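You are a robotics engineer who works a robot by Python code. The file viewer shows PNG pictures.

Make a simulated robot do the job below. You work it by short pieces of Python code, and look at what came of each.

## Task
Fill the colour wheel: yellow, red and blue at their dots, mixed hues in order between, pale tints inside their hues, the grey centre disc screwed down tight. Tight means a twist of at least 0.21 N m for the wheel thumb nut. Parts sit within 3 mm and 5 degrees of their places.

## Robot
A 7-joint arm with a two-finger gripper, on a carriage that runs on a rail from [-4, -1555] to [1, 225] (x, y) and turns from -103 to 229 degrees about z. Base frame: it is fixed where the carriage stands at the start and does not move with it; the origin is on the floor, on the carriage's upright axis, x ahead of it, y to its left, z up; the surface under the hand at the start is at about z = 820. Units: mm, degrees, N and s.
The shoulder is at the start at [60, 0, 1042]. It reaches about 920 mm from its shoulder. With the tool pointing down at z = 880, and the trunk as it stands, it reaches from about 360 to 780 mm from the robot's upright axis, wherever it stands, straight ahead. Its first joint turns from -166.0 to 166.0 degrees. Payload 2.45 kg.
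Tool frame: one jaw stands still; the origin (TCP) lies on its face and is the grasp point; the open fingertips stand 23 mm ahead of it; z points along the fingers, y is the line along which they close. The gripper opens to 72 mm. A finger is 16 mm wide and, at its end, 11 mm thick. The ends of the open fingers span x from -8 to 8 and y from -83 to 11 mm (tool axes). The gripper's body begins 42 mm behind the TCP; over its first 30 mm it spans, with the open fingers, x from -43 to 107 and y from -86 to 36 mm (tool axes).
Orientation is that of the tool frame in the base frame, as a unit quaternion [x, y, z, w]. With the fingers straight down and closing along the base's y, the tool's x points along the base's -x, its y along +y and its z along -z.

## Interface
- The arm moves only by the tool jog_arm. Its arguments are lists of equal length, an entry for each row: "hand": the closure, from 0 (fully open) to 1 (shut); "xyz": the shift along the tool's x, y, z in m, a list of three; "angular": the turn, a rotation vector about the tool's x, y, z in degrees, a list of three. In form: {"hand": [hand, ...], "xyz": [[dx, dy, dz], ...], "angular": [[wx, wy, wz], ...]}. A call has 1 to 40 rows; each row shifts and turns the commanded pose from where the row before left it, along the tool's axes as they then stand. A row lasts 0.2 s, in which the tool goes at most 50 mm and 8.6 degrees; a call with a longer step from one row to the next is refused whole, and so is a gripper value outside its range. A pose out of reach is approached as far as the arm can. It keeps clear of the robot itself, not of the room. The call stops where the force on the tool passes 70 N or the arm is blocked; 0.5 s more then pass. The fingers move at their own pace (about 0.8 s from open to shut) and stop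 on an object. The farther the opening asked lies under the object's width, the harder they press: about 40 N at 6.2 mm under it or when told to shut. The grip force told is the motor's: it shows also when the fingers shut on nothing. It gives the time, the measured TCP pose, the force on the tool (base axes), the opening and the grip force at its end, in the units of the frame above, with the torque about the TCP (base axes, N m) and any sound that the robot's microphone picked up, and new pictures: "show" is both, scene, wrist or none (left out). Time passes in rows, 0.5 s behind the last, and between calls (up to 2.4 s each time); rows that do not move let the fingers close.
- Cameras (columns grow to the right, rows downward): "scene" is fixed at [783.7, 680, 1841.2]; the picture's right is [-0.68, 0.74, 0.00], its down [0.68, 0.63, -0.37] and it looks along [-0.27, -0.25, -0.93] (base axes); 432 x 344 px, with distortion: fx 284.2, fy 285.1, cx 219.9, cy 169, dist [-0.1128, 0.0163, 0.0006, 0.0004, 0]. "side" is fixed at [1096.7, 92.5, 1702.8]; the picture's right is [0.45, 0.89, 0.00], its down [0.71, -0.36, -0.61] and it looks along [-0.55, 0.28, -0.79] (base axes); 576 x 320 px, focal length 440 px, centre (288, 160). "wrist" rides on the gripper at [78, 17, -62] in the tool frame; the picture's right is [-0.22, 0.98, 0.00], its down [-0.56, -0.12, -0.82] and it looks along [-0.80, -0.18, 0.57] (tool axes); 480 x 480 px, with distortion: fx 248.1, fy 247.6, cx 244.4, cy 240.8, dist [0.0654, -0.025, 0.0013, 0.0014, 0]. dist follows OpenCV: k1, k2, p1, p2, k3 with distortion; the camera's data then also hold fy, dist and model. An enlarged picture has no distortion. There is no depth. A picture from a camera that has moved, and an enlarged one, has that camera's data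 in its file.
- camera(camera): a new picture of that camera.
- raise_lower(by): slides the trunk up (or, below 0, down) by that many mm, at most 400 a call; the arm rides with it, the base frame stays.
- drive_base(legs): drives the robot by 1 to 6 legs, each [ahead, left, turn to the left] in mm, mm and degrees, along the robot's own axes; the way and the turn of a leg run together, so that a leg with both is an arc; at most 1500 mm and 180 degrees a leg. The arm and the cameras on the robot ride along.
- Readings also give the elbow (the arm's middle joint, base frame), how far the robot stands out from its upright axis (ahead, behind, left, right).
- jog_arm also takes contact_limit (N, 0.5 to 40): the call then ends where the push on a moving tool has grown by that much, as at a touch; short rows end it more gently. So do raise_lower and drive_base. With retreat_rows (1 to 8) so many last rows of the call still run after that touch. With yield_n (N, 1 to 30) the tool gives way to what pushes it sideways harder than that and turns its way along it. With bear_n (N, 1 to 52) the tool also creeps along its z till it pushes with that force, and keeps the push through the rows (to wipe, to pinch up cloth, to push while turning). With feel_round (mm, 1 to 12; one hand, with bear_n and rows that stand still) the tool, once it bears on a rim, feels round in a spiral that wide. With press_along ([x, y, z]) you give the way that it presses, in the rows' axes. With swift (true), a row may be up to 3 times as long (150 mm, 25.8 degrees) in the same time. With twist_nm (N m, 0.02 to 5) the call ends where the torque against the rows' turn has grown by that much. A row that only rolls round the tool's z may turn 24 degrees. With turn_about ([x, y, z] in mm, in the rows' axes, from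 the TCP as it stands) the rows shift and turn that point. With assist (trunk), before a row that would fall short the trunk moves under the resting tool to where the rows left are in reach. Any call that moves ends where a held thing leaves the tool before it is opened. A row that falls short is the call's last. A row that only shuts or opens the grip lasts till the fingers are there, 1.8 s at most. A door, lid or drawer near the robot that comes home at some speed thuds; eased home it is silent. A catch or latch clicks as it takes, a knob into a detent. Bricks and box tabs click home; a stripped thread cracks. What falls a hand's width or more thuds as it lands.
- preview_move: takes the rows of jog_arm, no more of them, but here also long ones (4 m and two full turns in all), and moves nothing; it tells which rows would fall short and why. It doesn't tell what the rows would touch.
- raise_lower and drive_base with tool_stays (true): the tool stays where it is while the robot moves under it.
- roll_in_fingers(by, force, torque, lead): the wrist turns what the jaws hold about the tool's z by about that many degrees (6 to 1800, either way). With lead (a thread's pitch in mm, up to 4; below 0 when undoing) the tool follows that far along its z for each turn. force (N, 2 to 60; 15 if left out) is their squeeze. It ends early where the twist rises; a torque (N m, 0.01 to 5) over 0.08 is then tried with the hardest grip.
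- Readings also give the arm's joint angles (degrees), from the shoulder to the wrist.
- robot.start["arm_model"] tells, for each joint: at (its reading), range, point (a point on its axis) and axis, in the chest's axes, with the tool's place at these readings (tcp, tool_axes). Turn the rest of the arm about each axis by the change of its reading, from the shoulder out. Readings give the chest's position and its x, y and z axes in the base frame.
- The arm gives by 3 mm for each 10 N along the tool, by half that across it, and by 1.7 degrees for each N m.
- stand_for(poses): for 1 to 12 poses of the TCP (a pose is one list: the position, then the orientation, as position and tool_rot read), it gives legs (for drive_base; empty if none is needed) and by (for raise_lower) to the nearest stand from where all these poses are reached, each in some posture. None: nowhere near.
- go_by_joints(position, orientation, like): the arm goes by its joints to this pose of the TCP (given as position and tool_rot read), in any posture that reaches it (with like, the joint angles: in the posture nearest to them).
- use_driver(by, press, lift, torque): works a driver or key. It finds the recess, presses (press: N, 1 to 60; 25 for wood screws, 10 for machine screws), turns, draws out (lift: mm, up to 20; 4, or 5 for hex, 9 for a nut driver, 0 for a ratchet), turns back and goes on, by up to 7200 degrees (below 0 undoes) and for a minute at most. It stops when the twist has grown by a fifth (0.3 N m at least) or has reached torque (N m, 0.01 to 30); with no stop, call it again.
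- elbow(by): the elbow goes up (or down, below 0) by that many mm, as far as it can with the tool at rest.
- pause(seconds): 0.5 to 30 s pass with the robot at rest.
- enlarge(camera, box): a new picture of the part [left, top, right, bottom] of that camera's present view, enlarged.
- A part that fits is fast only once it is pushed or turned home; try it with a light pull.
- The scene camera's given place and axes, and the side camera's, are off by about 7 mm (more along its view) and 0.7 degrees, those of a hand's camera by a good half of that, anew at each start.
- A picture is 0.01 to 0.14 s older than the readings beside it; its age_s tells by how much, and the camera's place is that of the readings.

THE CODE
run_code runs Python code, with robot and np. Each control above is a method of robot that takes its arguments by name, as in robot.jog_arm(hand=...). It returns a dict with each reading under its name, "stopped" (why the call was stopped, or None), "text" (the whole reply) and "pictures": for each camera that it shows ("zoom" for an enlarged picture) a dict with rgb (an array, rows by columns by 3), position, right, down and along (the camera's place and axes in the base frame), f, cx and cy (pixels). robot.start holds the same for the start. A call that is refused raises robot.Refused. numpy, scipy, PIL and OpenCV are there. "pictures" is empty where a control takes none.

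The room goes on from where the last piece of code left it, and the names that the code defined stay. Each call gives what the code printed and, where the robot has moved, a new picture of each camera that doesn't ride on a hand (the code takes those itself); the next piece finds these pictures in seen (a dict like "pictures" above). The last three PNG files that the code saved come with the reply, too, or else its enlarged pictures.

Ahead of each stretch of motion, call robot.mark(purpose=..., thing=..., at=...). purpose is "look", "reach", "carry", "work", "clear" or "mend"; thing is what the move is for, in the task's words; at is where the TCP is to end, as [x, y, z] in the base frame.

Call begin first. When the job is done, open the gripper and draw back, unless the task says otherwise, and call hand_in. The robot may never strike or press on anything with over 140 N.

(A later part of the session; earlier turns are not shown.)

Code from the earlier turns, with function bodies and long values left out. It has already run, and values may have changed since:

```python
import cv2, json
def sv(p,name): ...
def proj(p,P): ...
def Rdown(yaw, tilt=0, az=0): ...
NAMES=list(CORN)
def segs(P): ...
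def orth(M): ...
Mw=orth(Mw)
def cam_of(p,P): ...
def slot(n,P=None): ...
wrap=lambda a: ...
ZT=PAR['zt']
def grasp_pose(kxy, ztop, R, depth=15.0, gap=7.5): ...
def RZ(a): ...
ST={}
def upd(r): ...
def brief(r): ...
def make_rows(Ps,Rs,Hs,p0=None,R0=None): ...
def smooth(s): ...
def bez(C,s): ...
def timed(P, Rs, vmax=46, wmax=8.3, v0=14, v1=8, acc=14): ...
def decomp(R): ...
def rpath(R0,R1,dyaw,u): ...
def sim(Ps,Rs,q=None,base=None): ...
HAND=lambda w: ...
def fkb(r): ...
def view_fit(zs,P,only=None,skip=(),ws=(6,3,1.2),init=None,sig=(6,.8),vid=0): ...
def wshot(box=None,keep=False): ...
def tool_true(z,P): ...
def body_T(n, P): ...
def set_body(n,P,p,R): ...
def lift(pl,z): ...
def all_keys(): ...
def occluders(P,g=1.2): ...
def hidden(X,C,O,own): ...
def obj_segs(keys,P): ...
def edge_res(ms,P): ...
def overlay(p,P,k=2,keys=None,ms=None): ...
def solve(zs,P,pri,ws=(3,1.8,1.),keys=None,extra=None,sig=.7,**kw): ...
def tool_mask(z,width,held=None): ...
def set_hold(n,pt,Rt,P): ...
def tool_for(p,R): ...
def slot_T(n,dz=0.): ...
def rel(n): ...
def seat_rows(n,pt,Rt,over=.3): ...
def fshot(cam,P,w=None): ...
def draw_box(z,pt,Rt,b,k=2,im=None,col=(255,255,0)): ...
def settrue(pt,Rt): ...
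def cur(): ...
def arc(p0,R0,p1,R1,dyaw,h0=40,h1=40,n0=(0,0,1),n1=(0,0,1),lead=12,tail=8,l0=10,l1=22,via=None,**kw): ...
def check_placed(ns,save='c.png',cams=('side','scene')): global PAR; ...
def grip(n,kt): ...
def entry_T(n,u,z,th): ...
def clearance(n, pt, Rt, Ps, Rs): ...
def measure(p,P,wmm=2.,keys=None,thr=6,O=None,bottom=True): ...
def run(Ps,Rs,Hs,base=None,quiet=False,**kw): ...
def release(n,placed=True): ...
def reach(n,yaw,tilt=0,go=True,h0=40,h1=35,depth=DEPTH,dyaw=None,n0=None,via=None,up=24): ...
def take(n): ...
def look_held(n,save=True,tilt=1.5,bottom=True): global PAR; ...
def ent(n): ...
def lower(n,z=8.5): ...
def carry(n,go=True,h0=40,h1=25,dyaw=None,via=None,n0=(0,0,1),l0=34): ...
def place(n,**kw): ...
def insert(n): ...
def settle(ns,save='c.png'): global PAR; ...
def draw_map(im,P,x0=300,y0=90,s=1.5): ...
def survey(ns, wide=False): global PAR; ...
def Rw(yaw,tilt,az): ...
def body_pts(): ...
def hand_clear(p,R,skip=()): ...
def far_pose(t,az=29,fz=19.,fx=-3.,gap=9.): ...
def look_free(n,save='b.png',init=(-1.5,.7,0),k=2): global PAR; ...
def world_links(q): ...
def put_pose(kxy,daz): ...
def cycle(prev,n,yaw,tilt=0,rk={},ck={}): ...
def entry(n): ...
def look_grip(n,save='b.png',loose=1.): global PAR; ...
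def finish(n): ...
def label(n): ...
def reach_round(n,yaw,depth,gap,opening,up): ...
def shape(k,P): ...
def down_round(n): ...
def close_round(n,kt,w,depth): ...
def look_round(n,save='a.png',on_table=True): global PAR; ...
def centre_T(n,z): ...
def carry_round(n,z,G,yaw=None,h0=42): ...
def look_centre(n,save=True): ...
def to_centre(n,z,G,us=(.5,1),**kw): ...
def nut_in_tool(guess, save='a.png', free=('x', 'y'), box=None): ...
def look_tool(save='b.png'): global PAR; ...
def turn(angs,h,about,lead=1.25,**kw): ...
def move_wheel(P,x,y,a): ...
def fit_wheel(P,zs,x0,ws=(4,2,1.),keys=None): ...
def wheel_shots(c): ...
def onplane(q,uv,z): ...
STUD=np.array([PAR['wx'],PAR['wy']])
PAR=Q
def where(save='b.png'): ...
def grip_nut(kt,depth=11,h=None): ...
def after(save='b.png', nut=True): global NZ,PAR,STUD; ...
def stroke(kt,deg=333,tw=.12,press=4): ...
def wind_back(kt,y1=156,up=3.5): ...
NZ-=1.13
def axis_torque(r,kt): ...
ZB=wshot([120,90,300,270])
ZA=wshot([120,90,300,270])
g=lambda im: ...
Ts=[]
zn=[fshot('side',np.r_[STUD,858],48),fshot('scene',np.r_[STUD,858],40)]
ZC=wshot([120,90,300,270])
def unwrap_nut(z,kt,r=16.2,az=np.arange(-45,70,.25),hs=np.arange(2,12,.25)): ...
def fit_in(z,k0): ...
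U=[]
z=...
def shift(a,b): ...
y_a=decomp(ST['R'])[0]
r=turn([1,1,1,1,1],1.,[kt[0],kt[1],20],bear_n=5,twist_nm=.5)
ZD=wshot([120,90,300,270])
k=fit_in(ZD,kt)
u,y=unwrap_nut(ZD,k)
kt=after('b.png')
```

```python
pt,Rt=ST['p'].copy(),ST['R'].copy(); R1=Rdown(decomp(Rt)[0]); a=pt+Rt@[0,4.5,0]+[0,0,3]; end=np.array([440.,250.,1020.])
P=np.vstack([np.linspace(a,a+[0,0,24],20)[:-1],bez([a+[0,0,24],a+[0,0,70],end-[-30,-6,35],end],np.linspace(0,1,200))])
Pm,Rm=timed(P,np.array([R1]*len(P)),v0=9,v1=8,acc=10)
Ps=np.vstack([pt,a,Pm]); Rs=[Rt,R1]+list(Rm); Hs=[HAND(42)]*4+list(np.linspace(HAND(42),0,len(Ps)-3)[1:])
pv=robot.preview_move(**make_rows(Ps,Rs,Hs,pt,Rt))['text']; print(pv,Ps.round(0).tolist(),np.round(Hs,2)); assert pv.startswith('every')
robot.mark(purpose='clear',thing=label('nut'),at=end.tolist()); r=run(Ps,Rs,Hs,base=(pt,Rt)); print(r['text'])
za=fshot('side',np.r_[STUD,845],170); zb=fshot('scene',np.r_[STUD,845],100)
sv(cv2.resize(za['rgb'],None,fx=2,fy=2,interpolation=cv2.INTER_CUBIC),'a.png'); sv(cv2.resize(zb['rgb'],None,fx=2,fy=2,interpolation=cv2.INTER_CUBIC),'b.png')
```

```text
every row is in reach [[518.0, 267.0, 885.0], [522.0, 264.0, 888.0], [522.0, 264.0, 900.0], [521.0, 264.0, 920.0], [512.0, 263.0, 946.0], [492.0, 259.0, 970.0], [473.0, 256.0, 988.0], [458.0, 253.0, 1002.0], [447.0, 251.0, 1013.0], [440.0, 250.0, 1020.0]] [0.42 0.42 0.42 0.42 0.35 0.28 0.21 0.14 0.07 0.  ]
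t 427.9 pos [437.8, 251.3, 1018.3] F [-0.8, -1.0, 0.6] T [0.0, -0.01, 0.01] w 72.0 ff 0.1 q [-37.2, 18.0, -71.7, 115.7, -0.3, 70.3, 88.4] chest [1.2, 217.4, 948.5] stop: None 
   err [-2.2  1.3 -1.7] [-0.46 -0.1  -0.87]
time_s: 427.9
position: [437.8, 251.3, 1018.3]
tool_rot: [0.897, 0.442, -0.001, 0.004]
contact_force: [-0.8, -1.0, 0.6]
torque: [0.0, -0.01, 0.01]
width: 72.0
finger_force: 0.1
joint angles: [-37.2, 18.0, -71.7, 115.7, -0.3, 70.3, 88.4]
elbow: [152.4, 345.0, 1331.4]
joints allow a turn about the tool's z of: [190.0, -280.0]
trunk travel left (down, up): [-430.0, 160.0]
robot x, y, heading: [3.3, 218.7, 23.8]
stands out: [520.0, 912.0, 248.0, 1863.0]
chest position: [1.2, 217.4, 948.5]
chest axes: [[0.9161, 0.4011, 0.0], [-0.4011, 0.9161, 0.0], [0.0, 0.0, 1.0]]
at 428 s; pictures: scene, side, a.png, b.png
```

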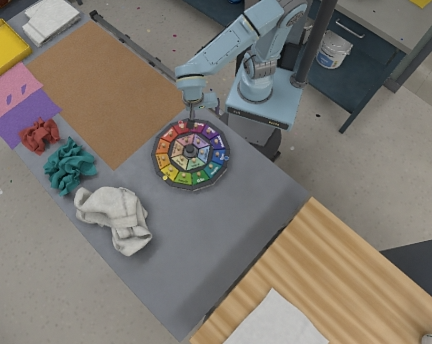

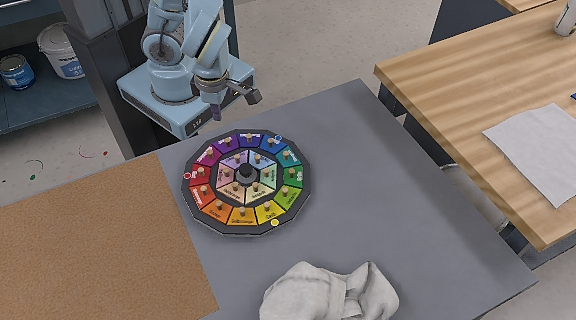

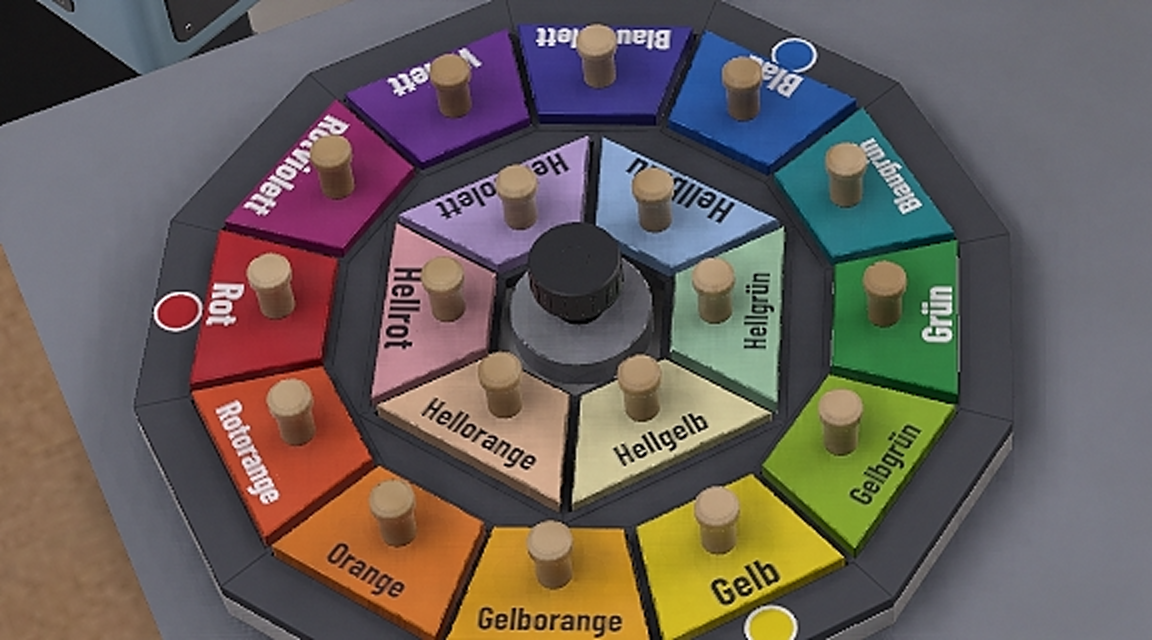

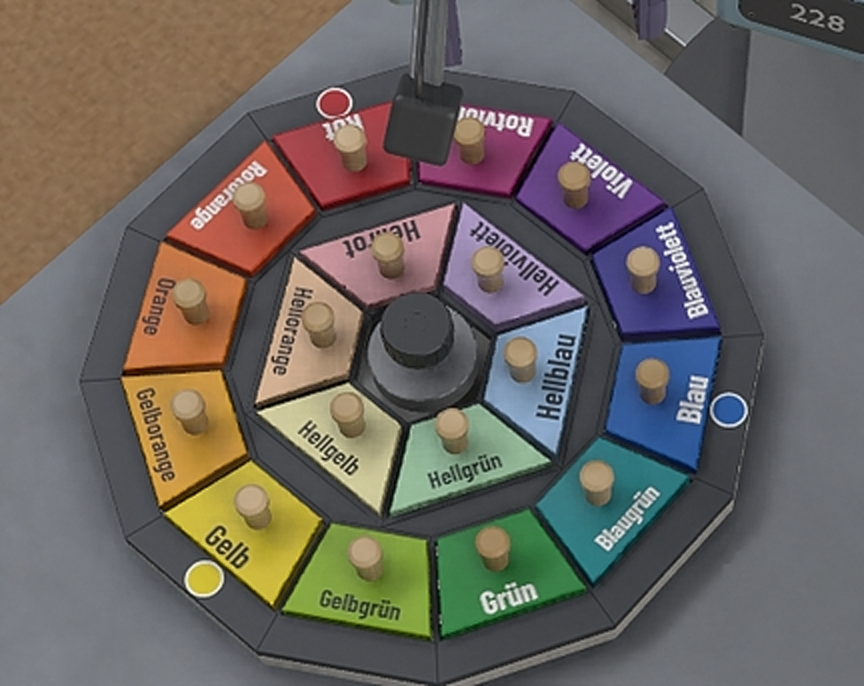

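```python
Q,ms=fit_wheel(PAR,wheel_shots(STUD),[PAR['wx'],PAR['wy'],PAR['wa']],ws=(2,1.),keys=['frame','dot0','dot1','dot2']); PAR=Q; STUD=np.array([PAR['wx'],PAR['wy']])
for i in range(0,18,3): settle(NAMES[i:i+3],save=None)
zn=[fshot('side',np.r_[STUD,858],48),fshot('scene',np.r_[STUD,858],48),fshot('side',np.r_[STUD,858]),fshot('scene',np.r_[STUD,858])]
pr={'nut.x':(STUD[0],1),'nut.y':(STUD[1],1),'nut.z':(847.5-ZT,3),'nut.rx':(0,2),'nut.ry':(0,2),'disc.x':(STUD[0],2),'disc.y':(STUD[1],2),'disc.z':(13.7,3),'disc.rx':(0,2),'disc.ry':(0,2)}
PAR['nut.z']=847.7-ZT; Q,sd,m2=solve(zn,PAR,pr,keys=['nut','disc'],ws=(2,1.2,.7)); print({k:(round(Q[k]-pr[k][0],2),round(float(sd[k]),2)) for k in pr}, 'nut bottom',Q['nut.z']+ZT,'disc top edge',Q['disc.z']+ZT+12.3)
sv(g(cv2.resize(zn[0]['rgb'],None,fx=2,fy=2,interpolation=cv2.INTER_CUBIC)),'a.png')
s0=robot.start['pictures']; now={c:robot.camera(camera=c)['pictures'][c]['rgb'] for c in('scene','side')}
sv(cv2.resize(np.hstack([s0['scene']['rgb'],now['scene']]),None,fx=1.6,fy=1.6),'b.png')
if 'side' in s0: sv(np.hstack([s0['side']['rgb'],now['side']]),'c.png')
```

```text
wheel [506.38 277.91   2.31] moved [16.8  15.89 -1.36] n 424 med 0.14
placed Rot xya [ 0.14  0.14 -0.37] free z rx ry [-0.3   0.04  0.11]
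placed Violett xya [ 0.87 -0.04  0.13] free z rx ry [ 0.59  0.16 -0.45]
placed Gelborange xya [-0.18 -0.49  0.11] free z rx ry [ 0.23  0.03 -0.14]
placed Hellgruen xya [-0.53  0.62 -0.14] free z rx ry [ 0.23 -0.15 -0.36]
placed Gelbgruen xya [-0.31  0.25 -0.11] free z rx ry [ 0.24 -0.08  0.11]
placed Hellrot xya [0.24 0.32 0.09] free z rx ry [-0.02 -0.27  0.12]
placed Orange xya [-0.6   0.21 -0.02] free z rx ry [ 0.36 -0.16 -0.25]
placed Blaugruen xya [ 0.02 -0.07  0.43] free z rx ry [ 0.26 -0.2   0.19]
placed Blauviolett xya [-0.14 -0.4  -0.04] free z rx ry [-0.3  -0.74 -1.98]
placed Hellorange xya [-0.    0.63  0.11] free z rx ry [ 0.3  -0.34 -0.36]
placed Hellgelb xya [0.37 0.73 0.01] free z rx ry [ 0.33  0.05 -0.21]
placed Gruen xya [-0.36  0.29  0.03] free z rx ry [ 0.5   0.3  -0.17]
placed Rotviolett xya [0.23 0.43 0.08] free z rx ry [-0.08 -0.14 -0.44]
placed Blau xya [-0.25  0.27  0.42] free z rx ry [0.21 0.01 0.01]
placed Hellblau xya [0.22 0.33 0.66] free z rx ry [ 0.33 -0.17 -0.14]
placed Hellviolett xya [-0.46 -0.91  0.1 ] free z rx ry [0.87 0.03 0.16]
placed Gelb xya [ 0.1  -0.38  0.07] free z rx ry [ 0.28 -0.03 -0.09]
placed Rotorange xya [-0.39  0.48  0.03] free z rx ry [0.64 0.32 0.02]
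{'nut.x': (np.float64(0.14), 0.51), 'nut.y': (np.float64(0.07), 0.45), 'nut.z': (0.61, 0.4), 'nut.rx': (-0.04, 1.23), 'nut.ry': (0.0, 1.3), 'disc.x': (np.float64(0.15), 0.36), 'disc.y': (np.float64(0.42), 0.23), 'disc.z': (0.13, 0.49), 'disc.rx': (0.63, 1.6), 'disc.ry': (1.01, 1.64)} nut bottom 848.1127770251007 disc top edge 846.7479797577596
at 428 s; pictures: a.png, b.png, c.png
```

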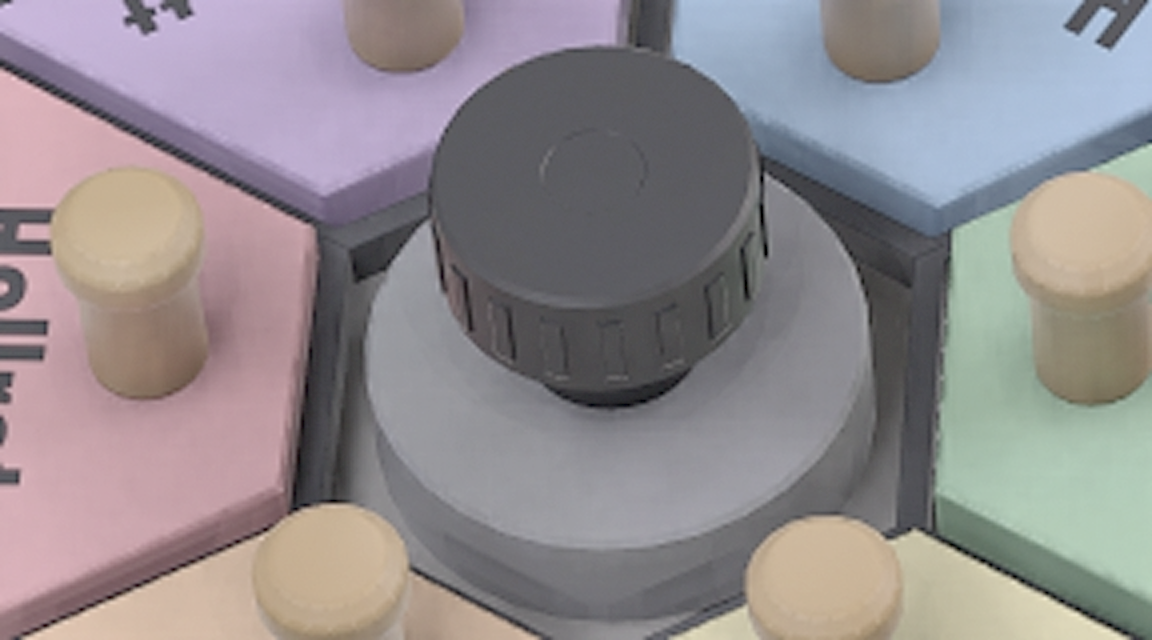

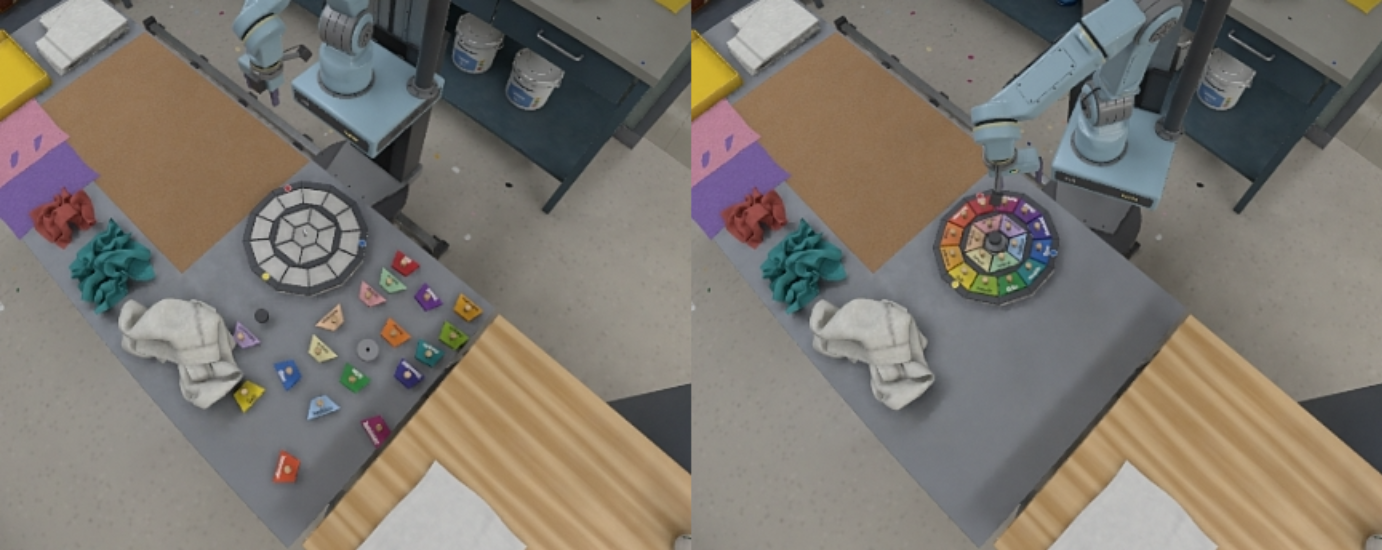

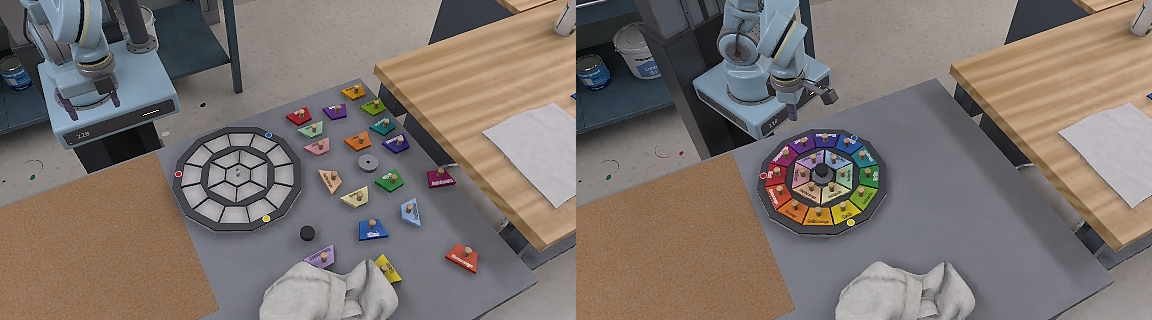

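```python
n='Blauviolett'; settle([n],save=None); settle([n],save=None)
c=np.r_[slot(n)[0],848]; z1=fshot('side',c,60); z2=fshot('scene',c,48)
sv(g(overlay(z1,PAR,2,keys=[n,'k'+n])),'a.png'); sv(g(overlay(z2,PAR,2,keys=[n,'k'+n])),'b.png')
```

```text
placed Blauviolett xya [-0.17 -0.38  0.16] free z rx ry [ 0.46 -0.14 -0.93]
placed Blauviolett xya [-0.27 -0.41  0.14] free z rx ry [ 0.49 -0.08 -0.82]
at 428 s; pictures: a.png, b.png
```

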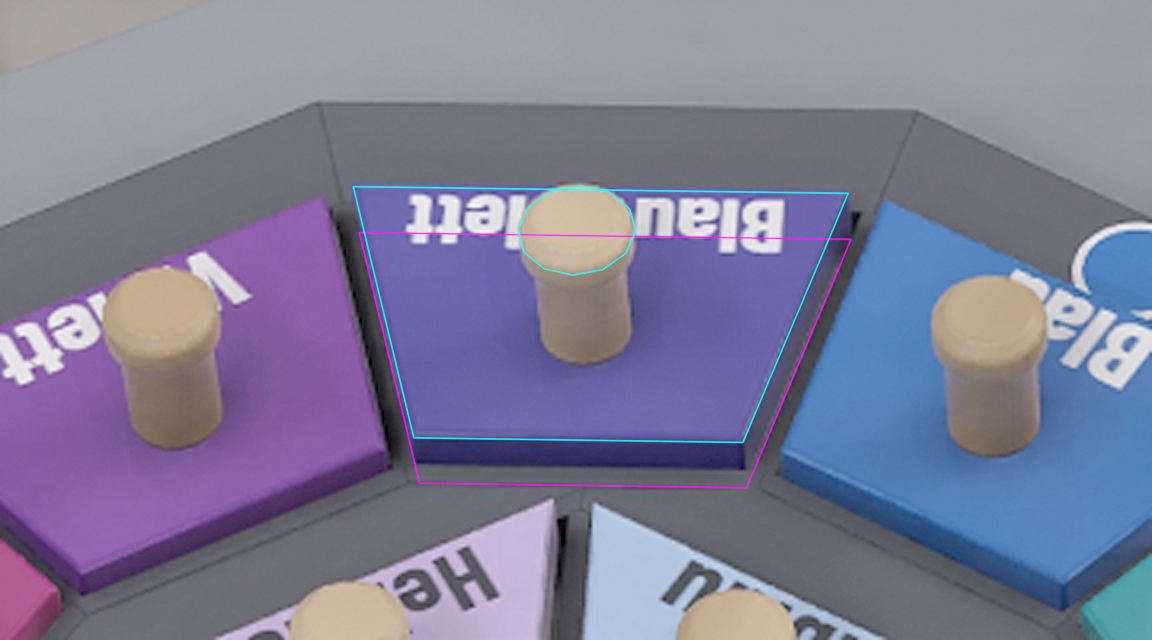

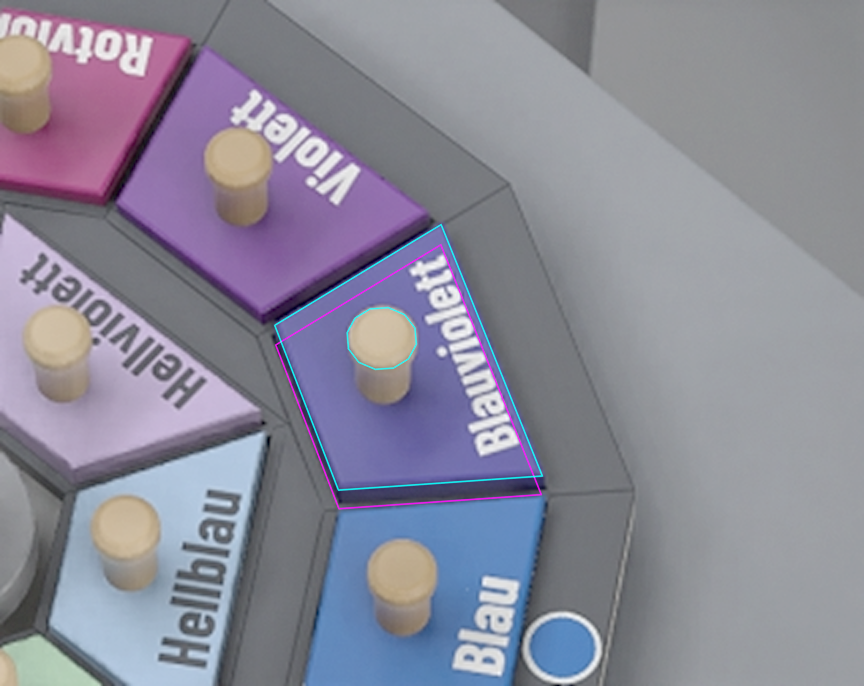

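Request:
hand_in()

```text
Handed in.
```

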